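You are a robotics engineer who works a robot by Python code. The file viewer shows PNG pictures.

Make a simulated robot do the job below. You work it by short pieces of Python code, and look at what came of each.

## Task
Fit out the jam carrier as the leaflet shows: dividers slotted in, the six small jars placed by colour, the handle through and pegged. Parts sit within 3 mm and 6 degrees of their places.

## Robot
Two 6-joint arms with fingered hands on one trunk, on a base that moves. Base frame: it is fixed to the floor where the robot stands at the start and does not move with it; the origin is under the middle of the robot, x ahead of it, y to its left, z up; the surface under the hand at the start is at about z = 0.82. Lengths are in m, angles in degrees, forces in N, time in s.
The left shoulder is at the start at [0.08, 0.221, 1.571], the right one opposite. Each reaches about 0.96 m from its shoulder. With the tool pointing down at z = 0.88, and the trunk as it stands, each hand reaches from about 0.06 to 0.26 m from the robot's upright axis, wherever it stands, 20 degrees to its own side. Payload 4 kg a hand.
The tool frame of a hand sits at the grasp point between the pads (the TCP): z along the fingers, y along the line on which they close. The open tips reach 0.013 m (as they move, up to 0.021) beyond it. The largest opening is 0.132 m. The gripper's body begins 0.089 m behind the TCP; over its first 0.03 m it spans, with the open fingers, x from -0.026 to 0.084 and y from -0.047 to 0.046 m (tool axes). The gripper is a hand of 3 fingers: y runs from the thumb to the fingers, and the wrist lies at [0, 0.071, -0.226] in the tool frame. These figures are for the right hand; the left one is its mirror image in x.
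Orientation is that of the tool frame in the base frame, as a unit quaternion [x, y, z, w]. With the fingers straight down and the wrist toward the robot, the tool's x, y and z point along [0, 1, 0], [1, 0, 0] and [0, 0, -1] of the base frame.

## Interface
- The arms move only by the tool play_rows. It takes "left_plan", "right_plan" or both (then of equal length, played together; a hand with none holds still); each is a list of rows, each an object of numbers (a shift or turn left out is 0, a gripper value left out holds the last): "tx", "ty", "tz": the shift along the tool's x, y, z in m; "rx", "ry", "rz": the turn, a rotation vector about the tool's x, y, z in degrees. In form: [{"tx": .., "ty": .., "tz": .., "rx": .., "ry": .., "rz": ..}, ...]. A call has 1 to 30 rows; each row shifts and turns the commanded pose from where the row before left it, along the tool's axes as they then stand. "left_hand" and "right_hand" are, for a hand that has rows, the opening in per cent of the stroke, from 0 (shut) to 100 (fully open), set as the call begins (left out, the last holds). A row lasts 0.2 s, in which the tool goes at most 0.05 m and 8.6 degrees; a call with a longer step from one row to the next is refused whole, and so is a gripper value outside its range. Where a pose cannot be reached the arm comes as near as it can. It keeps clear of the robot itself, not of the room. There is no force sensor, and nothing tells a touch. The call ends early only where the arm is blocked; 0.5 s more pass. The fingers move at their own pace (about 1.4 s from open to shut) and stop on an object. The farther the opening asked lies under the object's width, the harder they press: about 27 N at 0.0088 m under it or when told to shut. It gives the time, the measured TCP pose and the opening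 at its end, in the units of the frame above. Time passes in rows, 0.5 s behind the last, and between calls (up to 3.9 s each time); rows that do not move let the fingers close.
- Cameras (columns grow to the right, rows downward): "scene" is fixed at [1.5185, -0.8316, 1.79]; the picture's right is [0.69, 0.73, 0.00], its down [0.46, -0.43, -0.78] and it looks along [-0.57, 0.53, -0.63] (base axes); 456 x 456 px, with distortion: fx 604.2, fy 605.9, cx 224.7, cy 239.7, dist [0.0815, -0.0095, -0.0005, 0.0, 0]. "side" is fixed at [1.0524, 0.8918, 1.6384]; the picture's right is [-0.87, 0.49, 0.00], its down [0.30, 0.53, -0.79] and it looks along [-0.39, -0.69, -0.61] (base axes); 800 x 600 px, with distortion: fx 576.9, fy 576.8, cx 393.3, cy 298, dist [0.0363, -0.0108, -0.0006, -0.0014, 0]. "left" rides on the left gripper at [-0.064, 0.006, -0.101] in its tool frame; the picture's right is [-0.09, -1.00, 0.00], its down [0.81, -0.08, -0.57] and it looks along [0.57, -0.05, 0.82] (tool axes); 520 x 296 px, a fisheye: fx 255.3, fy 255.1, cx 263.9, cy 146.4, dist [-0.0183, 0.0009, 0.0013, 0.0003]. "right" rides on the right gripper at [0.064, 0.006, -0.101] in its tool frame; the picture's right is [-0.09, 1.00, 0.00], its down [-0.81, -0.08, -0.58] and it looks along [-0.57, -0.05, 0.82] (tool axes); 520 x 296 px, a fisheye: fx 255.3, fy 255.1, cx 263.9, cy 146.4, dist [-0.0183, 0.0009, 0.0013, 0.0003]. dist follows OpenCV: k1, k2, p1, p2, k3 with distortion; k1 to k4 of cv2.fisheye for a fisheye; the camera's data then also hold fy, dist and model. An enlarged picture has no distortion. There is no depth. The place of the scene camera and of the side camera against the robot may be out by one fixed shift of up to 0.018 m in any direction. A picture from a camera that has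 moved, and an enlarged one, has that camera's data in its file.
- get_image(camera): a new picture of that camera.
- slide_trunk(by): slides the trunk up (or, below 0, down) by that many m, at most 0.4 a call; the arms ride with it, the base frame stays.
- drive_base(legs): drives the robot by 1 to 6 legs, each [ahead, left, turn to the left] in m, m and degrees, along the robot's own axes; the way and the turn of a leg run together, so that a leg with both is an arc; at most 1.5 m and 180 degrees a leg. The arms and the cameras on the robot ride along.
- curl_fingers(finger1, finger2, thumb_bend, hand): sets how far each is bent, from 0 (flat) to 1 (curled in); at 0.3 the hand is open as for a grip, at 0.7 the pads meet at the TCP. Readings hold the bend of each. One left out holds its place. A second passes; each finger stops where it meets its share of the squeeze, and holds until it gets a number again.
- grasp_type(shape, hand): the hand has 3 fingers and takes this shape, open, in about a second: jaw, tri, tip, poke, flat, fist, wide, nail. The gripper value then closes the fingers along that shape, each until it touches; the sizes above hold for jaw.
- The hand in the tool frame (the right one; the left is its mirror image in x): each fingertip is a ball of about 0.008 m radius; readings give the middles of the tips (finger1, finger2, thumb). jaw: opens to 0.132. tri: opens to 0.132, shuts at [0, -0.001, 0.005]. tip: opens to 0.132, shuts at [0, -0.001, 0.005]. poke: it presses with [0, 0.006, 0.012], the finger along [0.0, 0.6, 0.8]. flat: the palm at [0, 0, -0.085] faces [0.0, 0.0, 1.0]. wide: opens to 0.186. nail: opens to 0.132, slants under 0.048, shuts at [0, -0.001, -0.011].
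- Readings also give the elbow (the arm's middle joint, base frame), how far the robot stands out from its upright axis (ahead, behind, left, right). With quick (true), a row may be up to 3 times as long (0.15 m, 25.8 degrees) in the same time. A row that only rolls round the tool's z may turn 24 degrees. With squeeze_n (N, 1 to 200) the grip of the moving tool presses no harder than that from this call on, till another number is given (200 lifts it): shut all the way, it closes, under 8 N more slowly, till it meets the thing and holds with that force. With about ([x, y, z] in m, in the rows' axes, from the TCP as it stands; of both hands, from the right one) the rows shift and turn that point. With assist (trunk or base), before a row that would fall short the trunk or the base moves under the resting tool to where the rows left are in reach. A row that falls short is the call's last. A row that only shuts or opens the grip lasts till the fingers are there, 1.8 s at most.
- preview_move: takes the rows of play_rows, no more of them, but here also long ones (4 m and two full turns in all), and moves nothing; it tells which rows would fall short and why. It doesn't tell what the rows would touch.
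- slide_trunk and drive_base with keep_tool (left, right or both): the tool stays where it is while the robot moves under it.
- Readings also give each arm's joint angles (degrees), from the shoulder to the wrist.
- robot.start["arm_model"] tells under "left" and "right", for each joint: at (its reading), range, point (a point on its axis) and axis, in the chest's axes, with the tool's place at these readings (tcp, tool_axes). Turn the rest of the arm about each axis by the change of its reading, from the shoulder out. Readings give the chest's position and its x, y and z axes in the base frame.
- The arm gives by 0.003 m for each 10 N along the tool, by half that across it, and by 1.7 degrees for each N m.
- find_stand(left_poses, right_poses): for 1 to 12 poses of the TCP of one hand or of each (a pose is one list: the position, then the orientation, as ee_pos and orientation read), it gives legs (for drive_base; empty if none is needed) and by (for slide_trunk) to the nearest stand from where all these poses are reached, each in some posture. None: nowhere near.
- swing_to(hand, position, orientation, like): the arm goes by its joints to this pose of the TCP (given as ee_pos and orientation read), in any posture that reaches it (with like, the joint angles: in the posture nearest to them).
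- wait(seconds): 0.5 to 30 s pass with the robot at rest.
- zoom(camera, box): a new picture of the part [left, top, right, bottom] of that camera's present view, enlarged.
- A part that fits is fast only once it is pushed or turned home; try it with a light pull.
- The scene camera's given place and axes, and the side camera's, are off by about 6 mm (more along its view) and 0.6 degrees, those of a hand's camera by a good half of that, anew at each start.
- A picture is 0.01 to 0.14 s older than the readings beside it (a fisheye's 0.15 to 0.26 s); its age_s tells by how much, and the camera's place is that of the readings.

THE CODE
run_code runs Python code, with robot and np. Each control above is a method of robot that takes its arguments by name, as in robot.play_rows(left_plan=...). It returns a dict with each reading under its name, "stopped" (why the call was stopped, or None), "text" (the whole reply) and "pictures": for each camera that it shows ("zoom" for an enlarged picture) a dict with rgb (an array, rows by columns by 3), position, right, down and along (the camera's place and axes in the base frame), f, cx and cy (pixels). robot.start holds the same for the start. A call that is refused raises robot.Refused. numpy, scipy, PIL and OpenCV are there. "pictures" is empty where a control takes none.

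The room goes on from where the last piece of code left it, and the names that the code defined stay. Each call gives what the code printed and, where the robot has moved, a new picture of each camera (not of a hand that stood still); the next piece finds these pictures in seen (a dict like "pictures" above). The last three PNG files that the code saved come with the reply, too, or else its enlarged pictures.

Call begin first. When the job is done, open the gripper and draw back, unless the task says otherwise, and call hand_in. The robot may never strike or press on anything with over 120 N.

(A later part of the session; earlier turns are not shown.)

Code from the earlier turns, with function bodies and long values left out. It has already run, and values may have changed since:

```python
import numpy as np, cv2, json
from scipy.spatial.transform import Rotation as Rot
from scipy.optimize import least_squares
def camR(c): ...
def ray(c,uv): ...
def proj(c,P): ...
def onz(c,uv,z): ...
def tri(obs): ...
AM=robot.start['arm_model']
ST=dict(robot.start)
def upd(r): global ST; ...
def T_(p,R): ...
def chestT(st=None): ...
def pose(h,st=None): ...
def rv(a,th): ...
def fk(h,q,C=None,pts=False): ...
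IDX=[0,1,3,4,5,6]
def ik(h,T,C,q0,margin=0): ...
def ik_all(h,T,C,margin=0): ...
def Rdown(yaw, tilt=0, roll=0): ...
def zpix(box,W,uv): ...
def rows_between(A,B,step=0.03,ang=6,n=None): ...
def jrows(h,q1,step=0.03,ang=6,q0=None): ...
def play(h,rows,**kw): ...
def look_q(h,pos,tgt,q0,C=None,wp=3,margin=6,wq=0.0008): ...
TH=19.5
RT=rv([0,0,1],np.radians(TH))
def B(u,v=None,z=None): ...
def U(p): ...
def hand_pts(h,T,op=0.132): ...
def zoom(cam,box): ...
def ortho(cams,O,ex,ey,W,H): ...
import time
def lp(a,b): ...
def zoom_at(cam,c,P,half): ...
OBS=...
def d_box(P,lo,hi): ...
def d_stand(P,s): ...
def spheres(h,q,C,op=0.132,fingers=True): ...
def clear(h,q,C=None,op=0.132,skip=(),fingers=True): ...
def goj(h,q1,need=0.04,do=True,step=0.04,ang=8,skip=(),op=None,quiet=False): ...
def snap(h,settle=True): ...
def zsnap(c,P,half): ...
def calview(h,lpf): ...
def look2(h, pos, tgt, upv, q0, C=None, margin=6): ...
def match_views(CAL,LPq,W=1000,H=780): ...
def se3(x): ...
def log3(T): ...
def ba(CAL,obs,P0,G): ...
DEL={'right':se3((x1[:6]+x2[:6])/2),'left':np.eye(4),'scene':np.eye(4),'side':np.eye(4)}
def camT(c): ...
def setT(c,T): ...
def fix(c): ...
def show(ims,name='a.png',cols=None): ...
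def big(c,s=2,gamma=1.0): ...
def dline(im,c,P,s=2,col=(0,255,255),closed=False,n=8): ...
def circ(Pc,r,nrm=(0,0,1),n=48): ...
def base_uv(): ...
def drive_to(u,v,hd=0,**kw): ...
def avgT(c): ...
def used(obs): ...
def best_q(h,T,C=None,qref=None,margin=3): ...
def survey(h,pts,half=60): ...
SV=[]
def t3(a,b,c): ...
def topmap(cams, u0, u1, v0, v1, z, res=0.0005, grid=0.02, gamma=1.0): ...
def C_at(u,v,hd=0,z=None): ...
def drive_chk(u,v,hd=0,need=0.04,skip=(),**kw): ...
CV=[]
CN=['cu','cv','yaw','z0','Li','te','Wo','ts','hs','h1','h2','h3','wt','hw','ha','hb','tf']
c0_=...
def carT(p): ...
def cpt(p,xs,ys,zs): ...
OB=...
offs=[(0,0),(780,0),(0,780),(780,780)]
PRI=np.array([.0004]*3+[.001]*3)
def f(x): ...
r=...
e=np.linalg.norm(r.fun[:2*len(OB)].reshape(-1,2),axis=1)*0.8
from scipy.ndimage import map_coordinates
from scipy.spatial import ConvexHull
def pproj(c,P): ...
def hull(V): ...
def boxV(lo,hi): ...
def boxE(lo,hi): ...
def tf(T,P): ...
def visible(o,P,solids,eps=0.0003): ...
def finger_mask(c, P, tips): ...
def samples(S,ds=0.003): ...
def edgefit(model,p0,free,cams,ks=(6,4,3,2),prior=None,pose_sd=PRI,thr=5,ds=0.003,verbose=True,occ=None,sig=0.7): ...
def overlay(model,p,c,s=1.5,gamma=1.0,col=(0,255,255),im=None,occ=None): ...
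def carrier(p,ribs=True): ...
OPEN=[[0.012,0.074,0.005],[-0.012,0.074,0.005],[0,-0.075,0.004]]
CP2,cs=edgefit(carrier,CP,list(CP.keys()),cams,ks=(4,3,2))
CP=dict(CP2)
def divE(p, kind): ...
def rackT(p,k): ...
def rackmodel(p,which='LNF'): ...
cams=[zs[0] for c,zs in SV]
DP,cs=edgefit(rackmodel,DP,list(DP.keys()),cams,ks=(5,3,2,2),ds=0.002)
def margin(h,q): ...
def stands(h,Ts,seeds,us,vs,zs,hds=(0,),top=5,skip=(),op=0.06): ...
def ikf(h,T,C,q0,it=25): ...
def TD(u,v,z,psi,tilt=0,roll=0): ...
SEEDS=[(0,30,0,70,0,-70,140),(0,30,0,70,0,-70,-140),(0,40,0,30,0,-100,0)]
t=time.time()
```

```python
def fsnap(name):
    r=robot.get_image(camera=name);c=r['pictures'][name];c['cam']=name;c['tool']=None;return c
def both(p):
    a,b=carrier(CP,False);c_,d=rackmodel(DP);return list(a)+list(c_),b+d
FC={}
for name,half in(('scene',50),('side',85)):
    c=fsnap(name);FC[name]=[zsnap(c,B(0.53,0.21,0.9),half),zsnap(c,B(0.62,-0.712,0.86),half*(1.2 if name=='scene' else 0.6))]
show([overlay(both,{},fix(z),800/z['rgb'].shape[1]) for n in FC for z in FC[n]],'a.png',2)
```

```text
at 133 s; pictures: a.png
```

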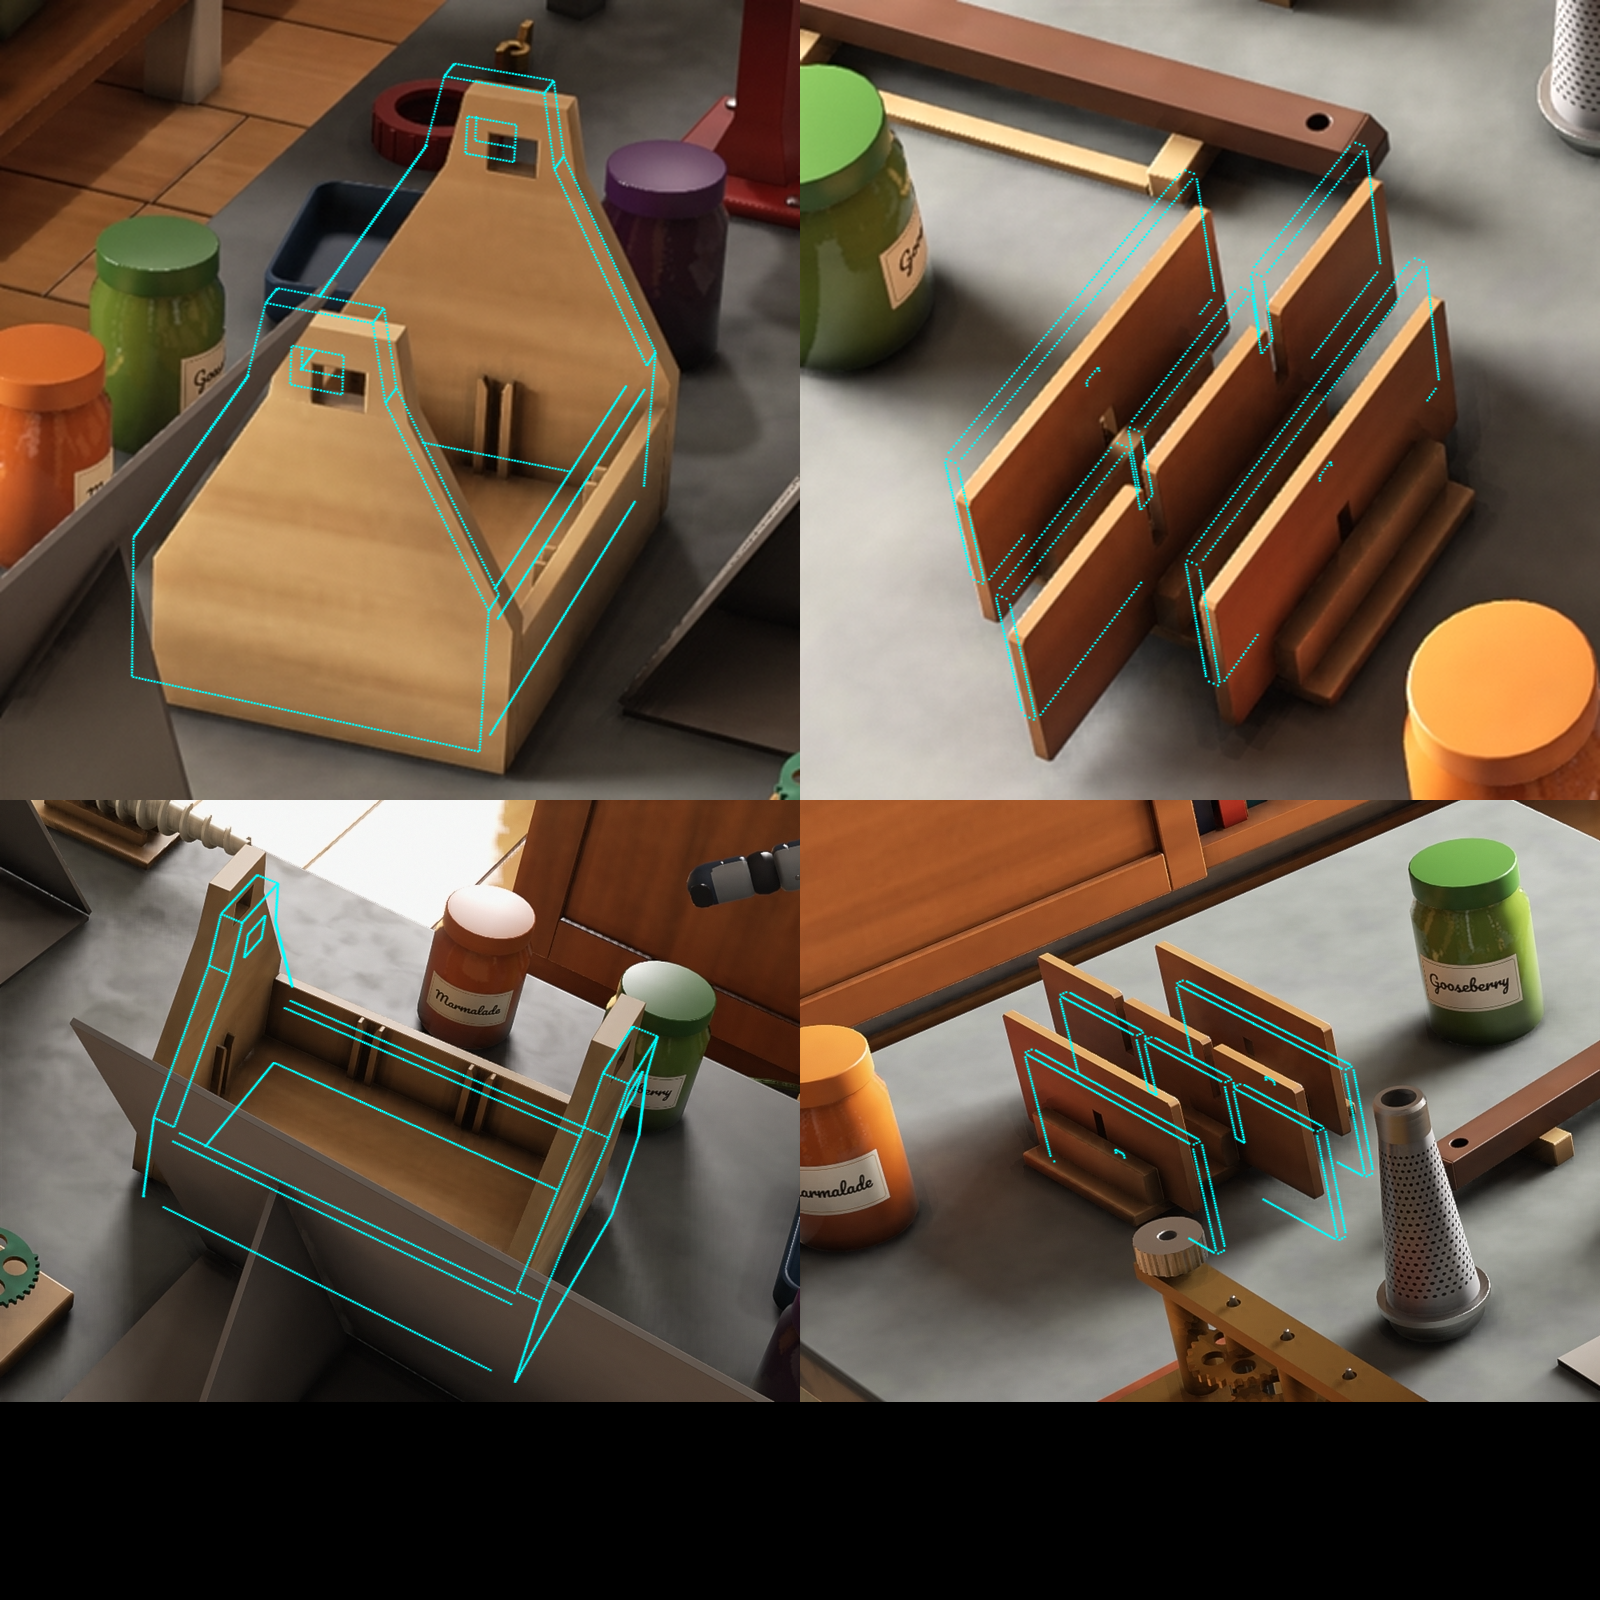

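```python
Sb=np.array(both({})[0]).reshape(-1,3)
MM={'scene':[(0,(479,751),(503,774)),(0,(445,76),(466,92)),(0,(375,322),(397,344)),(0,(133,539),(154,557)),(1,(233,718),(248,759)),(1,(558,144),(575,178)),(1,(150,460),(162,498))],
    'side':[(0,(277,84),(264,52)),(0,(143,396),(133,368)),(0,(658,236),(645,204)),(0,(273,263),(262,237)),(1,(229,251),(208,214)),(1,(541,439),(518,396)),(1,(380,183),(360,144))]}
ims=[]
for n in MM:
    DEL[n]=np.eye(4);zs=[fix(z) for z in FC[n]];s=800/zs[0]['rgb'].shape[1];L=[]
    for k,a,b in MM[n]:
        uv=pproj(zs[k],Sb);i=np.linalg.norm((uv+.5)*s-.5-a,axis=1).argmin();L.append((k,Sb[i],uv[i]+(np.array(b)-a)/s))
    def f(x):
        DEL[n]=se3(x*[.012,.012,.015,.01,.01,.01]);cs=[fix(z) for z in FC[n]]
        return np.r_[np.ravel([(pproj(cs[k],P)[0]-uv)/1.0 for k,P,uv in L]),x]
    r=least_squares(f,np.zeros(6));f(r.x);print(n,r.x,np.abs(r.fun[:-6]).max())
    cams=[fix(z) for z in FC[n]]
    q,cs=edgefit(both,{},[],cams,ks=(4,3,2),pose_sd=np.array([.006]*3+[.006]*3))
    DEL[n]=DEL[n]@np.linalg.inv(camT(cams[0]))@camT(cs[0]);print(log3(DEL[n]))
    ims+=[overlay(both,{},fix(z),s)[:600] for z in FC[n]]
show(ims,'a.png',2)
```

```text
scene [-0.2741 -0.6852  0.6453  0.0367 -0.2341  0.0132] 1.3411356097334988
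pts [695, 517] med px 0.32 {}
[-0.0031  0.0013  0.0168  0.0065 -0.0029  0.0041]
side [ 0.6554  0.8881  0.3105 -0.4486 -0.0371  0.1498] 3.4528494396790848
pts [517, 470] med px 0.25 {}
[ 0.0056  0.0113  0.0046 -0.0043  0.0013  0.0018]
at 133 s; pictures: a.png
```

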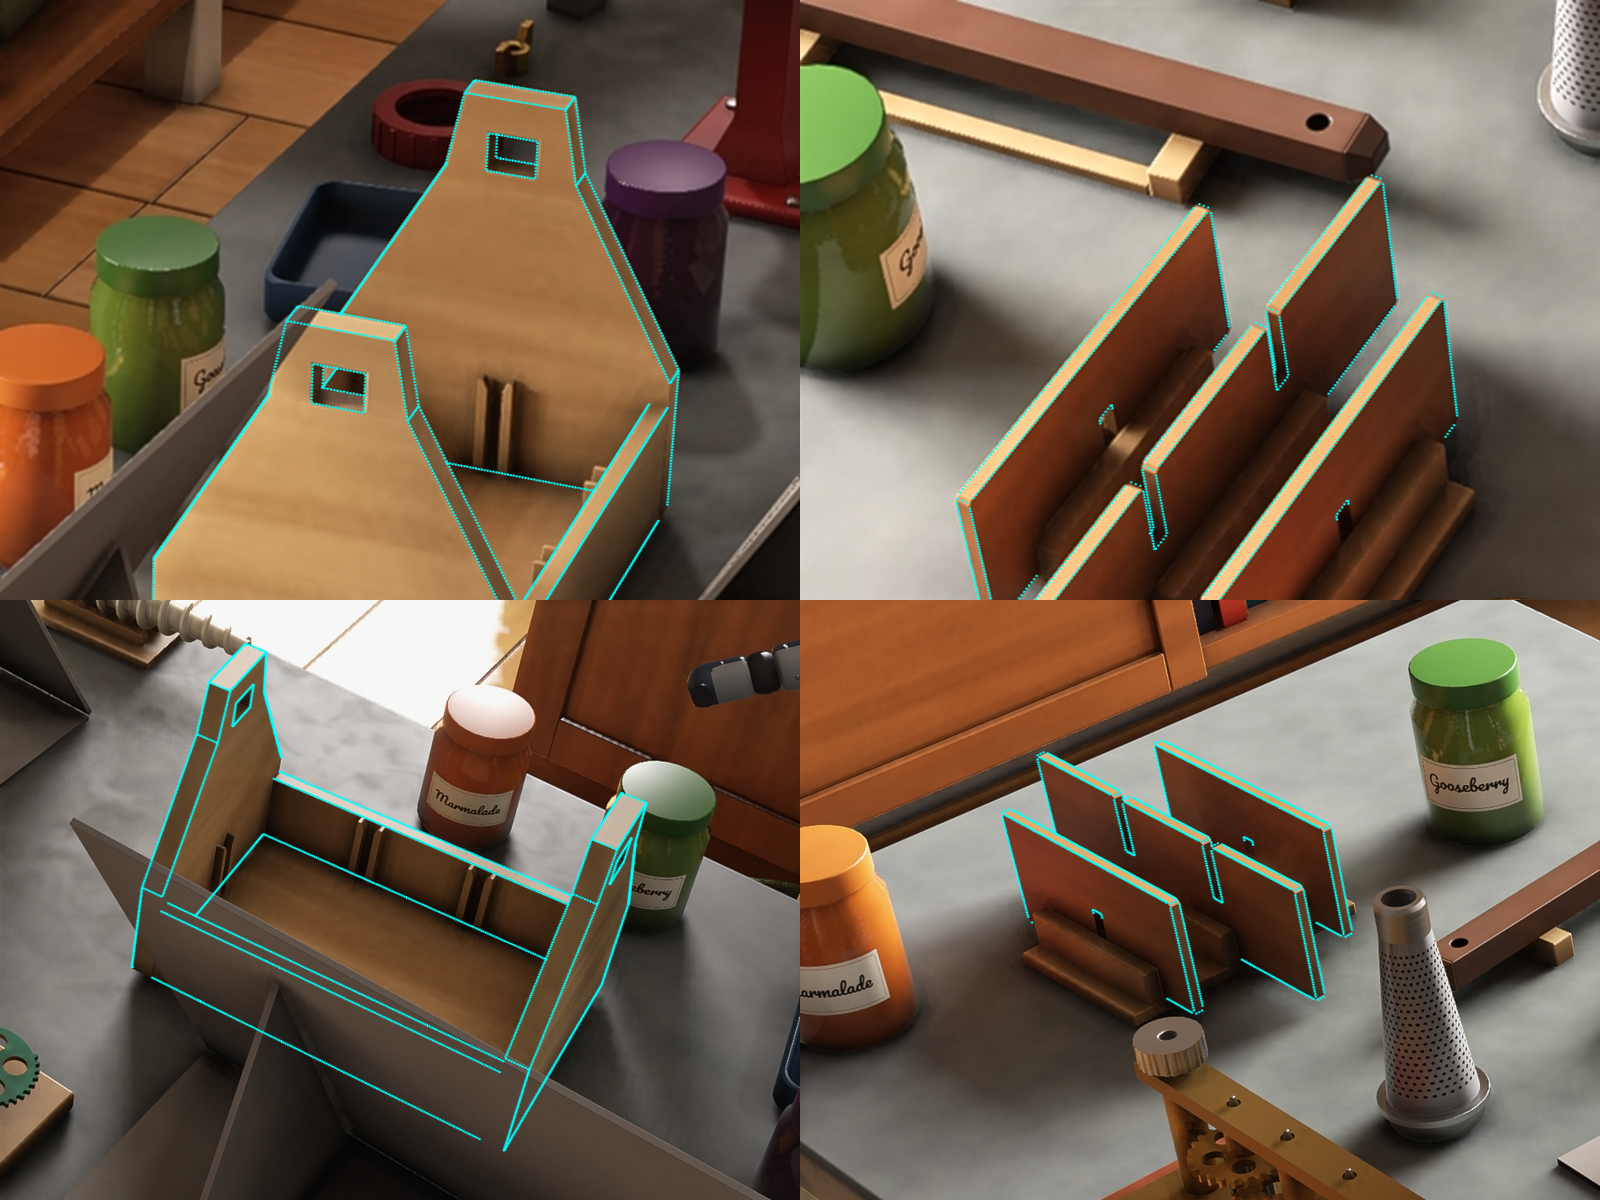

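```python
sdc=fix(fsnap('side'));P=B(0.42,0.08,1.13);d=P-sdc['position'];d/=np.linalg.norm(d)
zz=np.array([0,0,-1.])-d*(-d[2]);zz/=np.linalg.norm(zz)
T=T_(P,np.array([d,np.cross(zz,d),zz]).T);q=best_q('right',T);print(q)
goj('right',q,need=0.03)
def grip(h,pct,n=1,**kw):
    return upd(robot.play_rows(**{h+'_plan':[{}]*n,h+'_hand':float(pct)},**kw))
def handview(h,camn='side',plane='yz',ext=(0.12,0.26,0.04),res=0.0005,half=95):
    c=fsnap(camn);T=pose(h);z=fix(zsnap(c,tf(T,[0,0,-0.1]),half));a=T[:3,1] if plane=='yz' else T[:3,0];w,up,dn=ext
    W=int(2*w/res);H=int((up+dn)/res);im=ortho([z],T[:3,3]-a*w-T[:3,2]*up,a*2*w,T[:3,2]*(up+dn),W,H);im=(255*(im/255.)**0.6).astype(np.uint8);ov=im.copy()
    for y in np.arange(-0.2,0.2,0.02):
        x=int((y+w)/res);cv2.line(ov,(x,0),(x,H),(0,255,255),1);cv2.putText(im,'%d'%round(y*1e3),(x+2,12),0,0.35,(255,0,0),1)
    for zt in np.arange(-0.3,0.05,0.02):
        y=int((zt+up)/res);cv2.line(ov,(0,y),(W,y),(0,255,255),1);cv2.putText(im,'%d'%round(zt*1e3),(2,y-2),0,0.35,(255,0,0),1)
    return cv2.addWeighted(im,0.75,ov,0.25,0)
ims=[]
for pct in(40,15,0):
    grip('right',pct);print(pct,ST['right_opening'],ST['right_bend'],ST['right_fingertips']);ims.append(handview('right'))
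show(ims)
```

```text
[  13.5352    2.8245    0.      113.2472  -16.7976  -72.0499 -120.4645]
rows 15 clear (np.float64(0.018114325595606336), 'carrier', np.int64(12))
too near (np.float64(0.018114325595606336), 'carrier', np.int64(12))
40 0.051 [0.54, 0.54, 0.54] [[0.0117, 0.034, 0.0059], [-0.0121, 0.0338, 0.0055], [0.0001, -0.0344, 0.0036]]
15 0.0203 [0.66, 0.66, 0.64] [[0.0128, 0.0161, 0.0039], [-0.0118, 0.0158, 0.0035], [0.0007, -0.0174, 0.0032]]
0 0.0002 [0.73, 0.73, 0.72] [[0.0119, 0.0018, 0.0033], [-0.0128, 0.0022, 0.0037], [-0.0005, 0.001, 0.0011]]
at 138 s; pictures: scene, right, side, a.png
```

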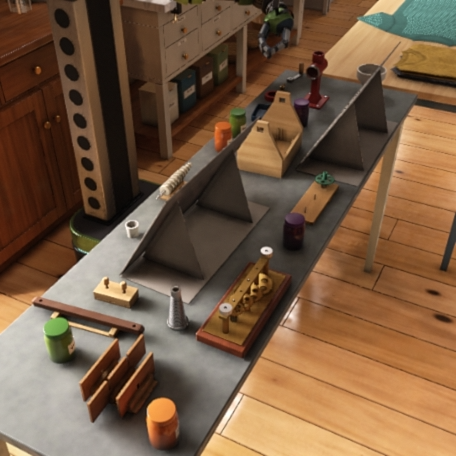

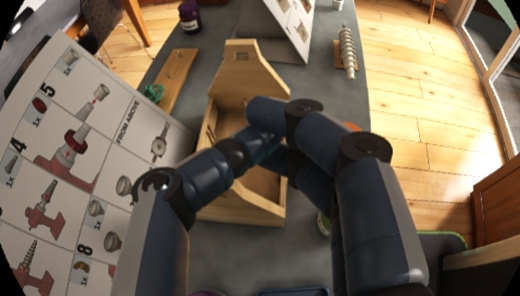

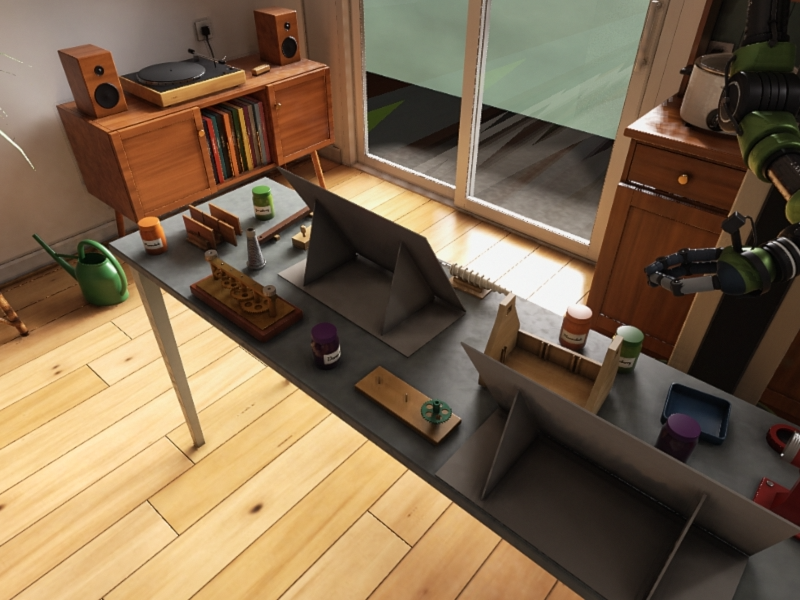

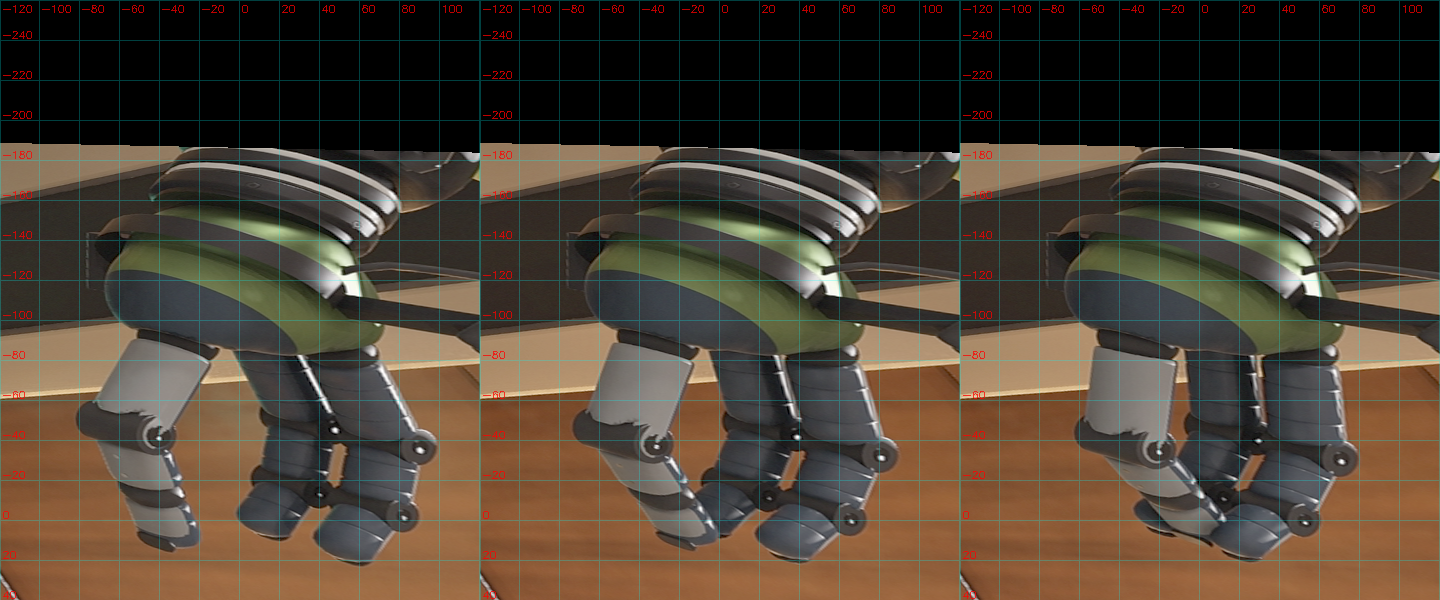

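```python
grip('right',15)
if goj('right',(-10,20,0,100,-40,-75,-140),need=0.03) and goj('right',q,need=0.03):
    ims=[]
    for shape in('jaw','tip','nail'):
        upd(robot.grasp_type(shape=shape,hand='right'))
        for pct in(25,6):
            grip('right',pct);print(shape,pct,ST['right_opening'],ST['right_bend'],ST['right_fingertips']);ims.append(handview('right',ext=(0.1,0.14,0.03),res=0.0004,half=70))
    show([ims[i] for i in(0,2,4,1,3,5)],'a.png',3)
    upd(robot.grasp_type(shape='jaw',hand='right'));grip('right',15)
    show([handview('right',ext=(0.16,0.32,0.03),half=140)],'b.png')
```

```text
rows 10 clear (np.float64(0.0687521530247447), 'carrier', np.int64(12))
right [-9.8, 20.4, 0.0, 99.2, -39.6, -74.5, -139.9] [0.5201 0.1865 1.192 ]
rows 6 clear (np.float64(0.1015616253759798), 'carrier', np.int64(11))
right [13.3, 2.9, 0.0, 113.2, -17.4, -72.4, -120.2] [0.4225 0.0793 1.1278]
jaw 25 0.033 [0.61, 0.61, 0.6] [[0.0119, 0.0247, 0.0054], [-0.0124, 0.0233, 0.0056], [0.0, -0.024, 0.0037]]
jaw 6 0.0085 [0.7, 0.7, 0.68] [[0.0124, 0.009, 0.0045], [-0.0116, 0.0096, 0.0046], [-0.0001, -0.01, 0.002]]
tip 25 0.0302 [0.62, 0.62, 0.61] [[0.0115, 0.0201, 0.0038], [-0.0118, 0.0213, 0.0042], [0.0004, -0.0212, 0.0033]]
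tip 6 0.0064 [0.69, 0.69, 0.68] [[0.0128, 0.0099, 0.0049], [-0.0113, 0.0097, 0.004], [0.0001, -0.0102, 0.0031]]
nail 25 0.0319 [0.65, 0.65, 0.48] [[0.0116, 0.0236, -0.0115], [-0.0128, 0.0246, -0.0111], [-0.0004, -0.0247, -0.0115]]
nail 6 0.0072 [0.73, 0.73, 0.56] [[0.0118, 0.0111, -0.011], [-0.0129, 0.0108, -0.0108], [0.0005, -0.0116, -0.013]]
at 163 s; pictures: scene, right, side, a.png, b.png
```

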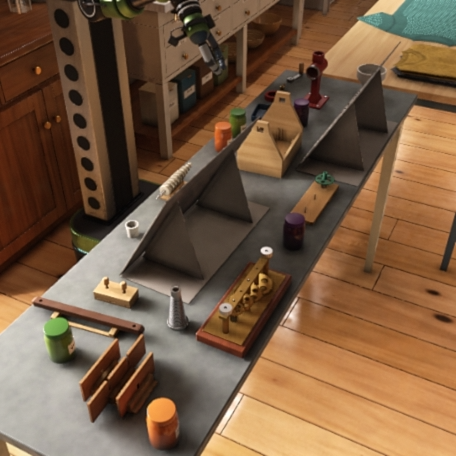

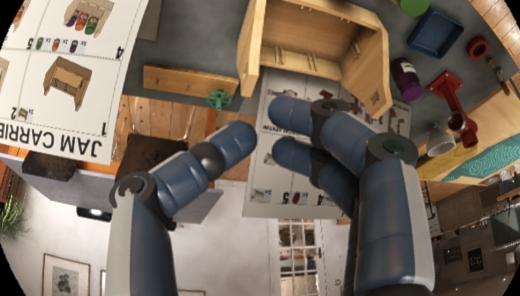

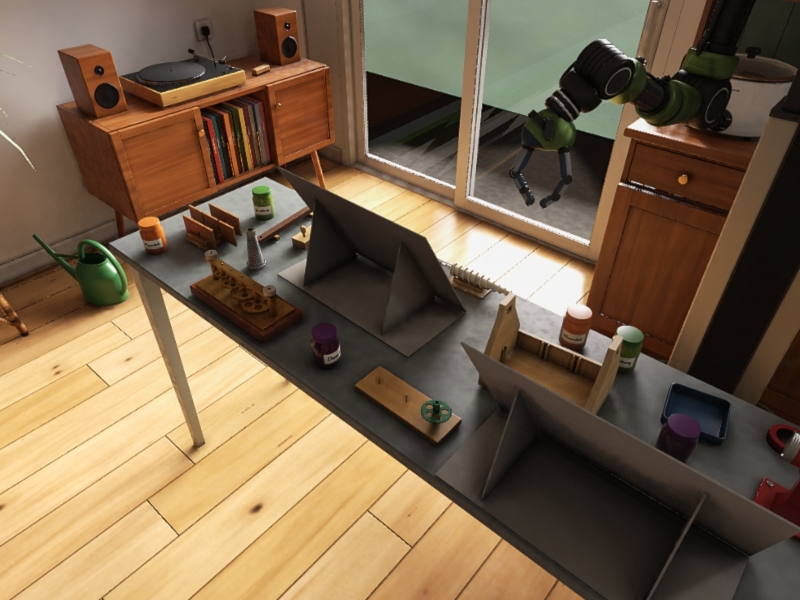

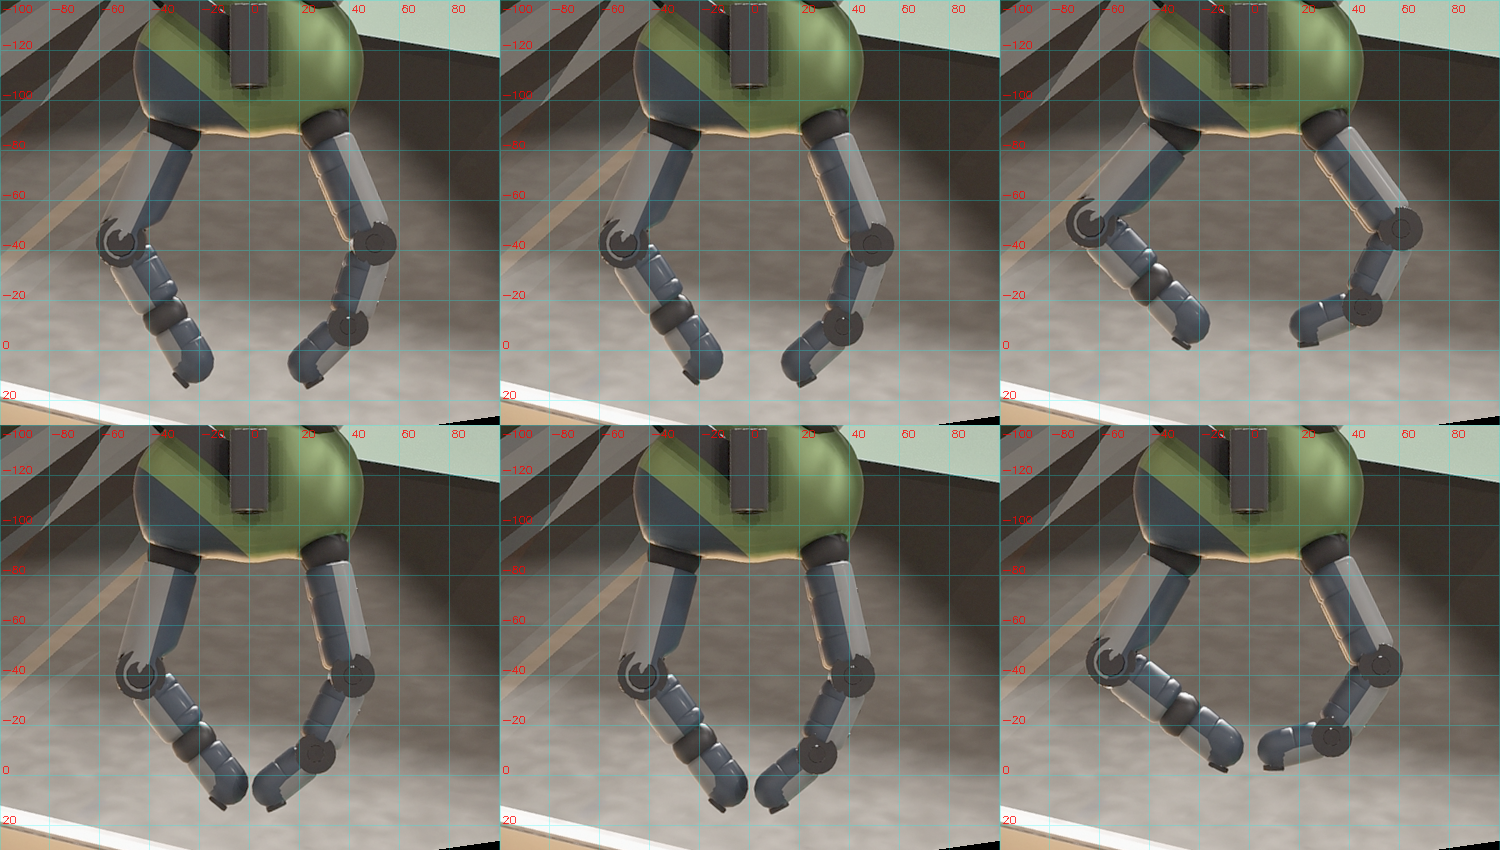

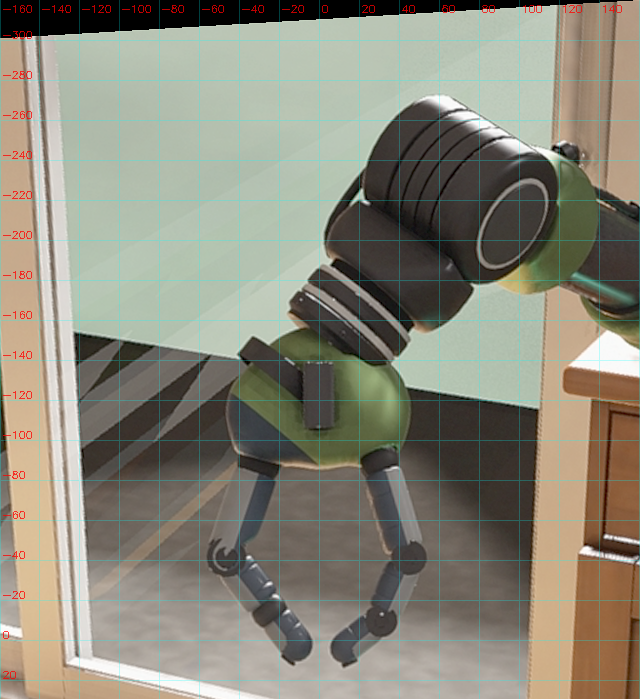

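```python
def hand_local(h,op=None,tips=None):
    s=1 if h=='right' else -1;L=[]
    if tips is None: o=op/2+0.008;tips=[[0.012,o,0.005],[-0.012,o,0.005],[0,-o-0.001,0.0035]]
    def seg(a,b,r0,r1,n):
        for t in np.linspace(0,1,n): L.append((np.array(a)+(np.array(b)-np.array(a))*t,r0+(r1-r0)*t))
    for t in tips[:2]:
        y=t[1];xs=[0.0095,0.024,0.074];x=0.012*np.sign(t[0])
        pip=[x,np.interp(y,xs,[.041,.050,.069]),np.interp(y,xs,[-.040,-.043,-.054])];dip=[x,np.interp(y,xs,[.027,.040,.075]),np.interp(y,xs,[-.008,-.009,-.018])]
        seg([x,y,t[2]],dip,0.008,0.0085,5);seg(dip,pip,0.0085,0.0095,6);seg(pip,[x,0.03,-0.089],0.0095,0.01,7)
    y=-tips[2][1];xs=[0.01,0.024,0.075];kn=[0,-np.interp(y,xs,[.043,.051,.068]),np.interp(y,xs,[-.040,-.043,-.05])]
    seg([0,-y,tips[2][2]],kn,0.009,0.0105,9);seg(kn,[0,-0.03,-0.088],0.011,0.012,7)
    nf=len(L)
    seg([0,-0.019,-0.114],[0,0.019,-0.114],0.028,0.028,4);seg([0.03*s,0.006,-0.115],[0.068*s,0.006,-0.106],0.014,0.017,4);L.append((np.array([0.07*s,0.006,-0.125]),0.017))
    seg([0,0.012,-0.16],[0,0.04,-0.19],0.036,0.045,3);L.append((np.array([0,0.071,-0.226]),0.06))
    return np.array([a for a,b in L]),np.array([b for a,b in L]),nf
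def spheres(h,q,C,op=0.132,fingers=True):
    T,P=fk(h,q,C,True);Lp,Lr,nf=hand_local(h,op)
    if not fingers: Lp,Lr=Lp[nf:],Lr[nf:]
    S=[(P[1]+(P[3]-P[1])*t,0.075) for t in(0.5,0.75,1)]+[(P[4]+(P[5]-P[4])*t,0.055) for t in(0,0.25,0.5,0.75)]
    E=[]
    if HELD.get(h) is not None: E=tf(T,HELD[h])
    Pp=np.vstack([[a for a,b in S],tf(T,Lp)]+([E] if len(E) else []))
    return Pp,np.r_[[b for a,b in S],Lr,np.full(len(E),0.003)]
HELD={'left':None,'right':None}
def d_hull(P,V):
    Eq=hull(V);return (P@Eq[:,:3].T+Eq[:,3]).max(1)
def fine_clear(h,T,solids,op=None,tips=None):
    Lp,Lr,nf=hand_local(h,op,tips);P=tf(T,Lp);D=np.array([d_hull(P,V)-Lr for V in solids]);j,i=np.unravel_index(D.argmin(),D.shape)
    return round(float(D[j,i]),4),int(j),np.round(Lp[i],3).tolist()
def interp(A,Bm,t):
    w=Rot.from_matrix(A[:3,:3].T@Bm[:3,:3]).as_rotvec();return T_(A[:3,3]+(Bm[:3,3]-A[:3,3])*t,A[:3,:3]@Rot.from_rotvec(w*t).as_matrix())
def lin(h,T,step=0.03,ang=6,need=0.02,skip=(),do=True,A=None,quiet=False,pad=0,**kw):
    A=pose(h) if A is None else A;rows=rows_between(A,T,step,ang);q=np.array(ST[h+'_joint angles'],float);C=chestT()
    Cc=A@np.linalg.inv(fk(h,q,C))@C;w=(9,);m=999
    for t in np.linspace(0,1,min(len(rows),12)+2)[1:]:
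        q,e=ikf(h,interp(A,T,t),Cc,q);m=min(m,margin(h,q) if e<2e-3 else -99);c=clear(h,q,Cc,ST[h+'_opening'],skip)
        if c[0]<w[0]: w=c
    if not quiet: print('lin rows',len(rows),'margin %.0f'%m,'clear %.3f'%w[0],w[1:],np.round(q))
    if w[0]<need: print('too near',w);return None
    p=robot.preview_move(**{h+'_plan':rows[:30]})
    if 'every row' not in p['text']: print(p['text']);return None
    if not do: return True
    r=play(h,rows+[{}]*pad,**kw)
    if not quiet: print('  err mm/deg',err(h,T))
    return r
def err(h,T):
    A=pose(h);return np.round(U(A[:3,3]-T[:3,3])*1e3,1),np.round(U(np.degrees(Rot.from_matrix(A[:3,:3]@T[:3,:3].T).as_rotvec())),2)
def trunk_to(z,need=0.03,skip=(),**kw):
    z=min(z,ST['chest position'][2]+ST['trunk travel left (down, up)'][1]-0.003);C=chestT();z0=C[2,3];w=(9,)
    for t in np.linspace(0,1,12)[1:]:
        C[2,3]=z0+(z-z0)*t
        for h in('left','right'):
            if h==kw.get('keep_tool'): continue
            c=clear(h,ST[h+'_joint angles'],C,ST[h+'_opening'],skip)
            if c[0]<w[0]: w=c+(h,)
    if w[0]<need: print('trunk: too near',w);return None
    d=z-z0;n=int(np.ceil(abs(d)/0.39))
    for i in range(n): r=upd(robot.slide_trunk(by=float(d/n),**kw))
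    print('trunk',ST['chest position'][2],'clear %.3f'%w[0]);return True
def snap(h,settle=True):
    if settle: upd(robot.wait(seconds=0.6))
    r=robot.get_image(camera=h);upd(r);c=r['pictures'][h];c['tool']=pose(h);c['cam']=h;c['tips']=ST[h+'_fingertips']
    return c
def finger_mask(c,P,tips):
    if tips is None or c.get('toolf') is None: return np.ones(len(P),bool)
    h=c['raw'].get('parent',c['raw'])['cam'];Lp,Lr,nf=hand_local(h,tips=tips);o=c['position'];D=P-o;L=np.linalg.norm(D,axis=1);D=D/L[:,None]
    Q=tf(c['toolf'],Lp[:nf])-o;al=D@Q.T;d2=(Q**2).sum(1)-al**2
    return ~((d2<(Lr[:nf]+0.003)**2)&(al-0.008<L[:,None])).any(1)
OBS['carrier']=((0.45,0.10,0.8),(0.61,0.32,0.99))
def divgrasp(Td,off,depth=0.0045,flip=False,tilt=-6):
    # tool pose on a divider frame; off: TCP along the tool's x from the divider's middle
    y=Td[:3,1]*(-1 if flip else 1);z=-Td[:3,2];x=np.cross(y,z);R=np.array([x,y,z]).T
    return T_(Td[:3,3]+x*off+z*depth,R@rv([1,0,0],np.radians(tilt)))
DP.update(rolL=0,rolN=0,rolF=0)
G=divgrasp(rackT(DP,'L'),-0.007);print(U(G[:3,3]),U(G[:3,:3].T))
for op in(0.012,0.016,0.02): print(op,fine_clear('right',G,rackmodel(DP,'NF')[1],op))
def placeT(k):
    T=carT(CP);z=CP['tf']+DP['H']
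    return T@T_([0,0,z],rv([0,0,1],np.pi/2)) if k=='L' else T@T_([0,k*CP['py'],z],np.eye(3))
Gp=divgrasp(placeT('L'),-0.007);print(U(Gp[:3,3]),U(Gp[:3,1]),fine_clear('right',Gp,carrier(CP)[1],0.02))
```

```text
[ 0.6199 -0.7052  0.8755] [[ 0.0284 -0.9996  0.    ]
 [-0.9941 -0.0283  0.1045]
 [-0.1045 -0.003  -0.9945]]
0.012 (-0.0007, 0, [0.012, 0.031, -0.008])
0.016 (-0.0013, 5, [0.0, -0.028, -0.013])
0.02 (-0.003, 5, [0.0, -0.03, -0.014])
[0.5299 0.2168 0.8812] [-0.9907 -0.0876  0.1045] (0.0121, 1, [0.07, 0.006, -0.125])
at 163 s; pictures: none, as the robot has not moved
```

```python
def d_hull(P,V):
    Eq=hull(V);D=P@Eq[:,:3].T+Eq[:,3];m=D.max(1)
    N=np.abs(Eq[:,:3]@Eq[:,:3].T)
    if len(Eq)==6 and np.all((N<0.02)|(N>0.98)): return np.where(m>0,np.linalg.norm(np.maximum(D,0),axis=1),m)
    return m
for dep in(0.003,0.004,0.005):
    print(dep,[fine_clear('right',divgrasp(rackT(DP,'L'),-0.007,dep),rackmodel(DP,'NF')[1],op)[0] for op in(0.005,0.011,0.014)])
goj('right',(-10,25,0,105,-15,-80,-140))
drive_chk(-0.06,-0.88)
G=divgrasp(rackT(DP,'L'),-0.007,0.004)
def up(T,dz): N=T.copy();N[2,3]+=dz;return N
C=C_at(*base_uv(),1.34)
for dz in(0,0.1,0.2): print(np.round(ikf('right',up(G,dz),C,(-38,52,0,45,-25,-65,-140))[0]))
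```

```text
0.003 [0.005, 0.0032, 0.0022]
0.004 [0.0044, 0.0026, 0.0016]
0.005 [0.0036, 0.002, 0.001]
rows 8 clear (np.float64(0.13148253597499063), 'carrier', np.int64(7))
right [-10.0, 25.0, 0.0, 105.1, -15.1, -80.2, -140.0] [0.5303 0.2902 1.2523]
drive clear (np.float64(0.14438839439168205), 'stand1', np.int64(7), 'right', np.float64(0.5897435897435898))
base [-0.0757 -0.8712 -1.4   ]
[ -35.   56.    0.   31.  -19.  -59. -142.]
[ -35.   63.    0.   34.  -19.  -69. -145.]
[ -35.   67.    0.   42.  -18.  -80. -149.]
at 171 s; pictures: scene, right, left, side
```

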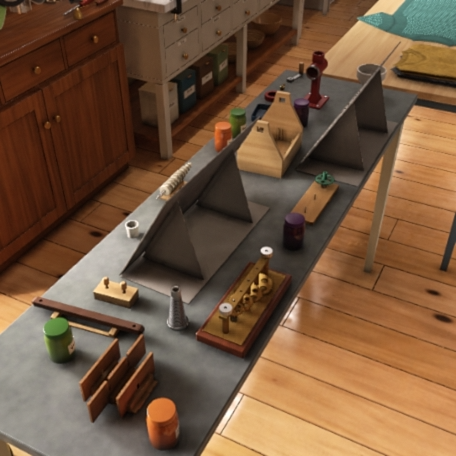

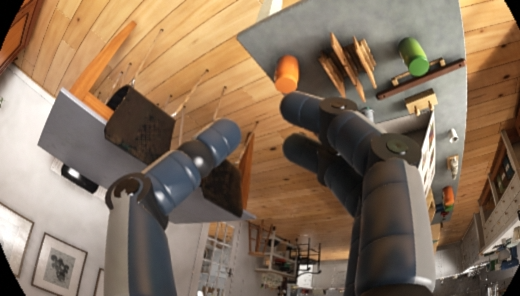

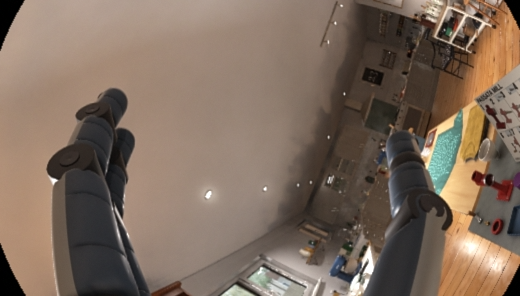

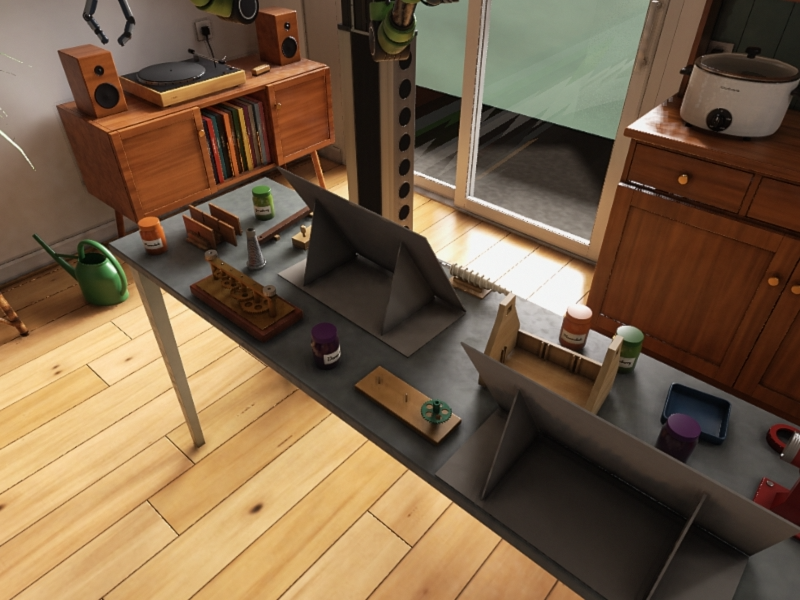

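```python
C=C_at(*base_uv(),1.30)
q,e=ikf('right',up(G,0.14),C,(-38,52,0,45,-25,-65,-140));print(q,e)
goj('right',q)
trunk_to(1.30)
grip('right',11.5);print(ST['right_fingertips'])
lin('right',up(G,0.06),skip=('partsR',))
c=snap('right');RV=[fix(zsnap(c,B(0.62,-0.712,0.87),110))]
lin('right',up(G,0.025),skip=('partsR',))
c=snap('right');RV.append(fix(zsnap(c,B(0.62,-0.712,0.87),120)))
q2,cs=edgefit(rackmodel,DP,['uL','vL','uN','vN','uF','vF','zt','yawL','yawN','yawF'],RV,ks=(8,5,3,2),ds=0.002)
show([overlay(rackmodel,q2,c) for c in cs])
```

```text
[ -35.3509   65.716     0.       41.6842  -17.8717  -78.446  -148.4257] 1.1126458962307561e-07
rows 9 clear (np.float64(0.2340672015669823), 'other arm', -1)
right [-35.2, 65.6, 0.0, 42.2, -18.0, -78.8, -148.5] [ 0.625  -0.7034  1.2993]
trunk 1.3038 clear 0.083
[[0.0128, 0.016, 0.006], [-0.012, 0.016, 0.0057], [0.0, -0.0171, 0.0041]]
lin rows 3 margin 24 clear 0.102 ('table', np.int64(43)) [ -35.   61.    0.   39.  -19.  -70. -146.]
  err mm/deg (array([ 0.9, -1.7, -1. ]), array([-0.03, -0.06,  0.25]))
lin rows 2 margin 21 clear 0.067 ('table', np.int64(43)) [ -35.   61.    0.   33.  -19.  -65. -144.]
  err mm/deg (array([-1.1,  2. , -1. ]), array([0.27, 0.31, 0.23]))
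pts [486, 492] med px 0.39 {'uL': (0.6194, 0.0003), 'vL': (-0.7128, 0.0003), 'uN': (0.5803, 0.0003), 'vN': (-0.7133, 0.0003), 'uF': (0.659, 0.0003), 'vF': (-0.7111, 0.0003), 'zt': (0.8833, 0.0006), 'yawL': (1.6333, 0.0502), 'yawN': (1.5851, 0.116), 'yawF': (1.5924, 0.0846)}
at 183 s; pictures: scene, right, left, side, a.png
```

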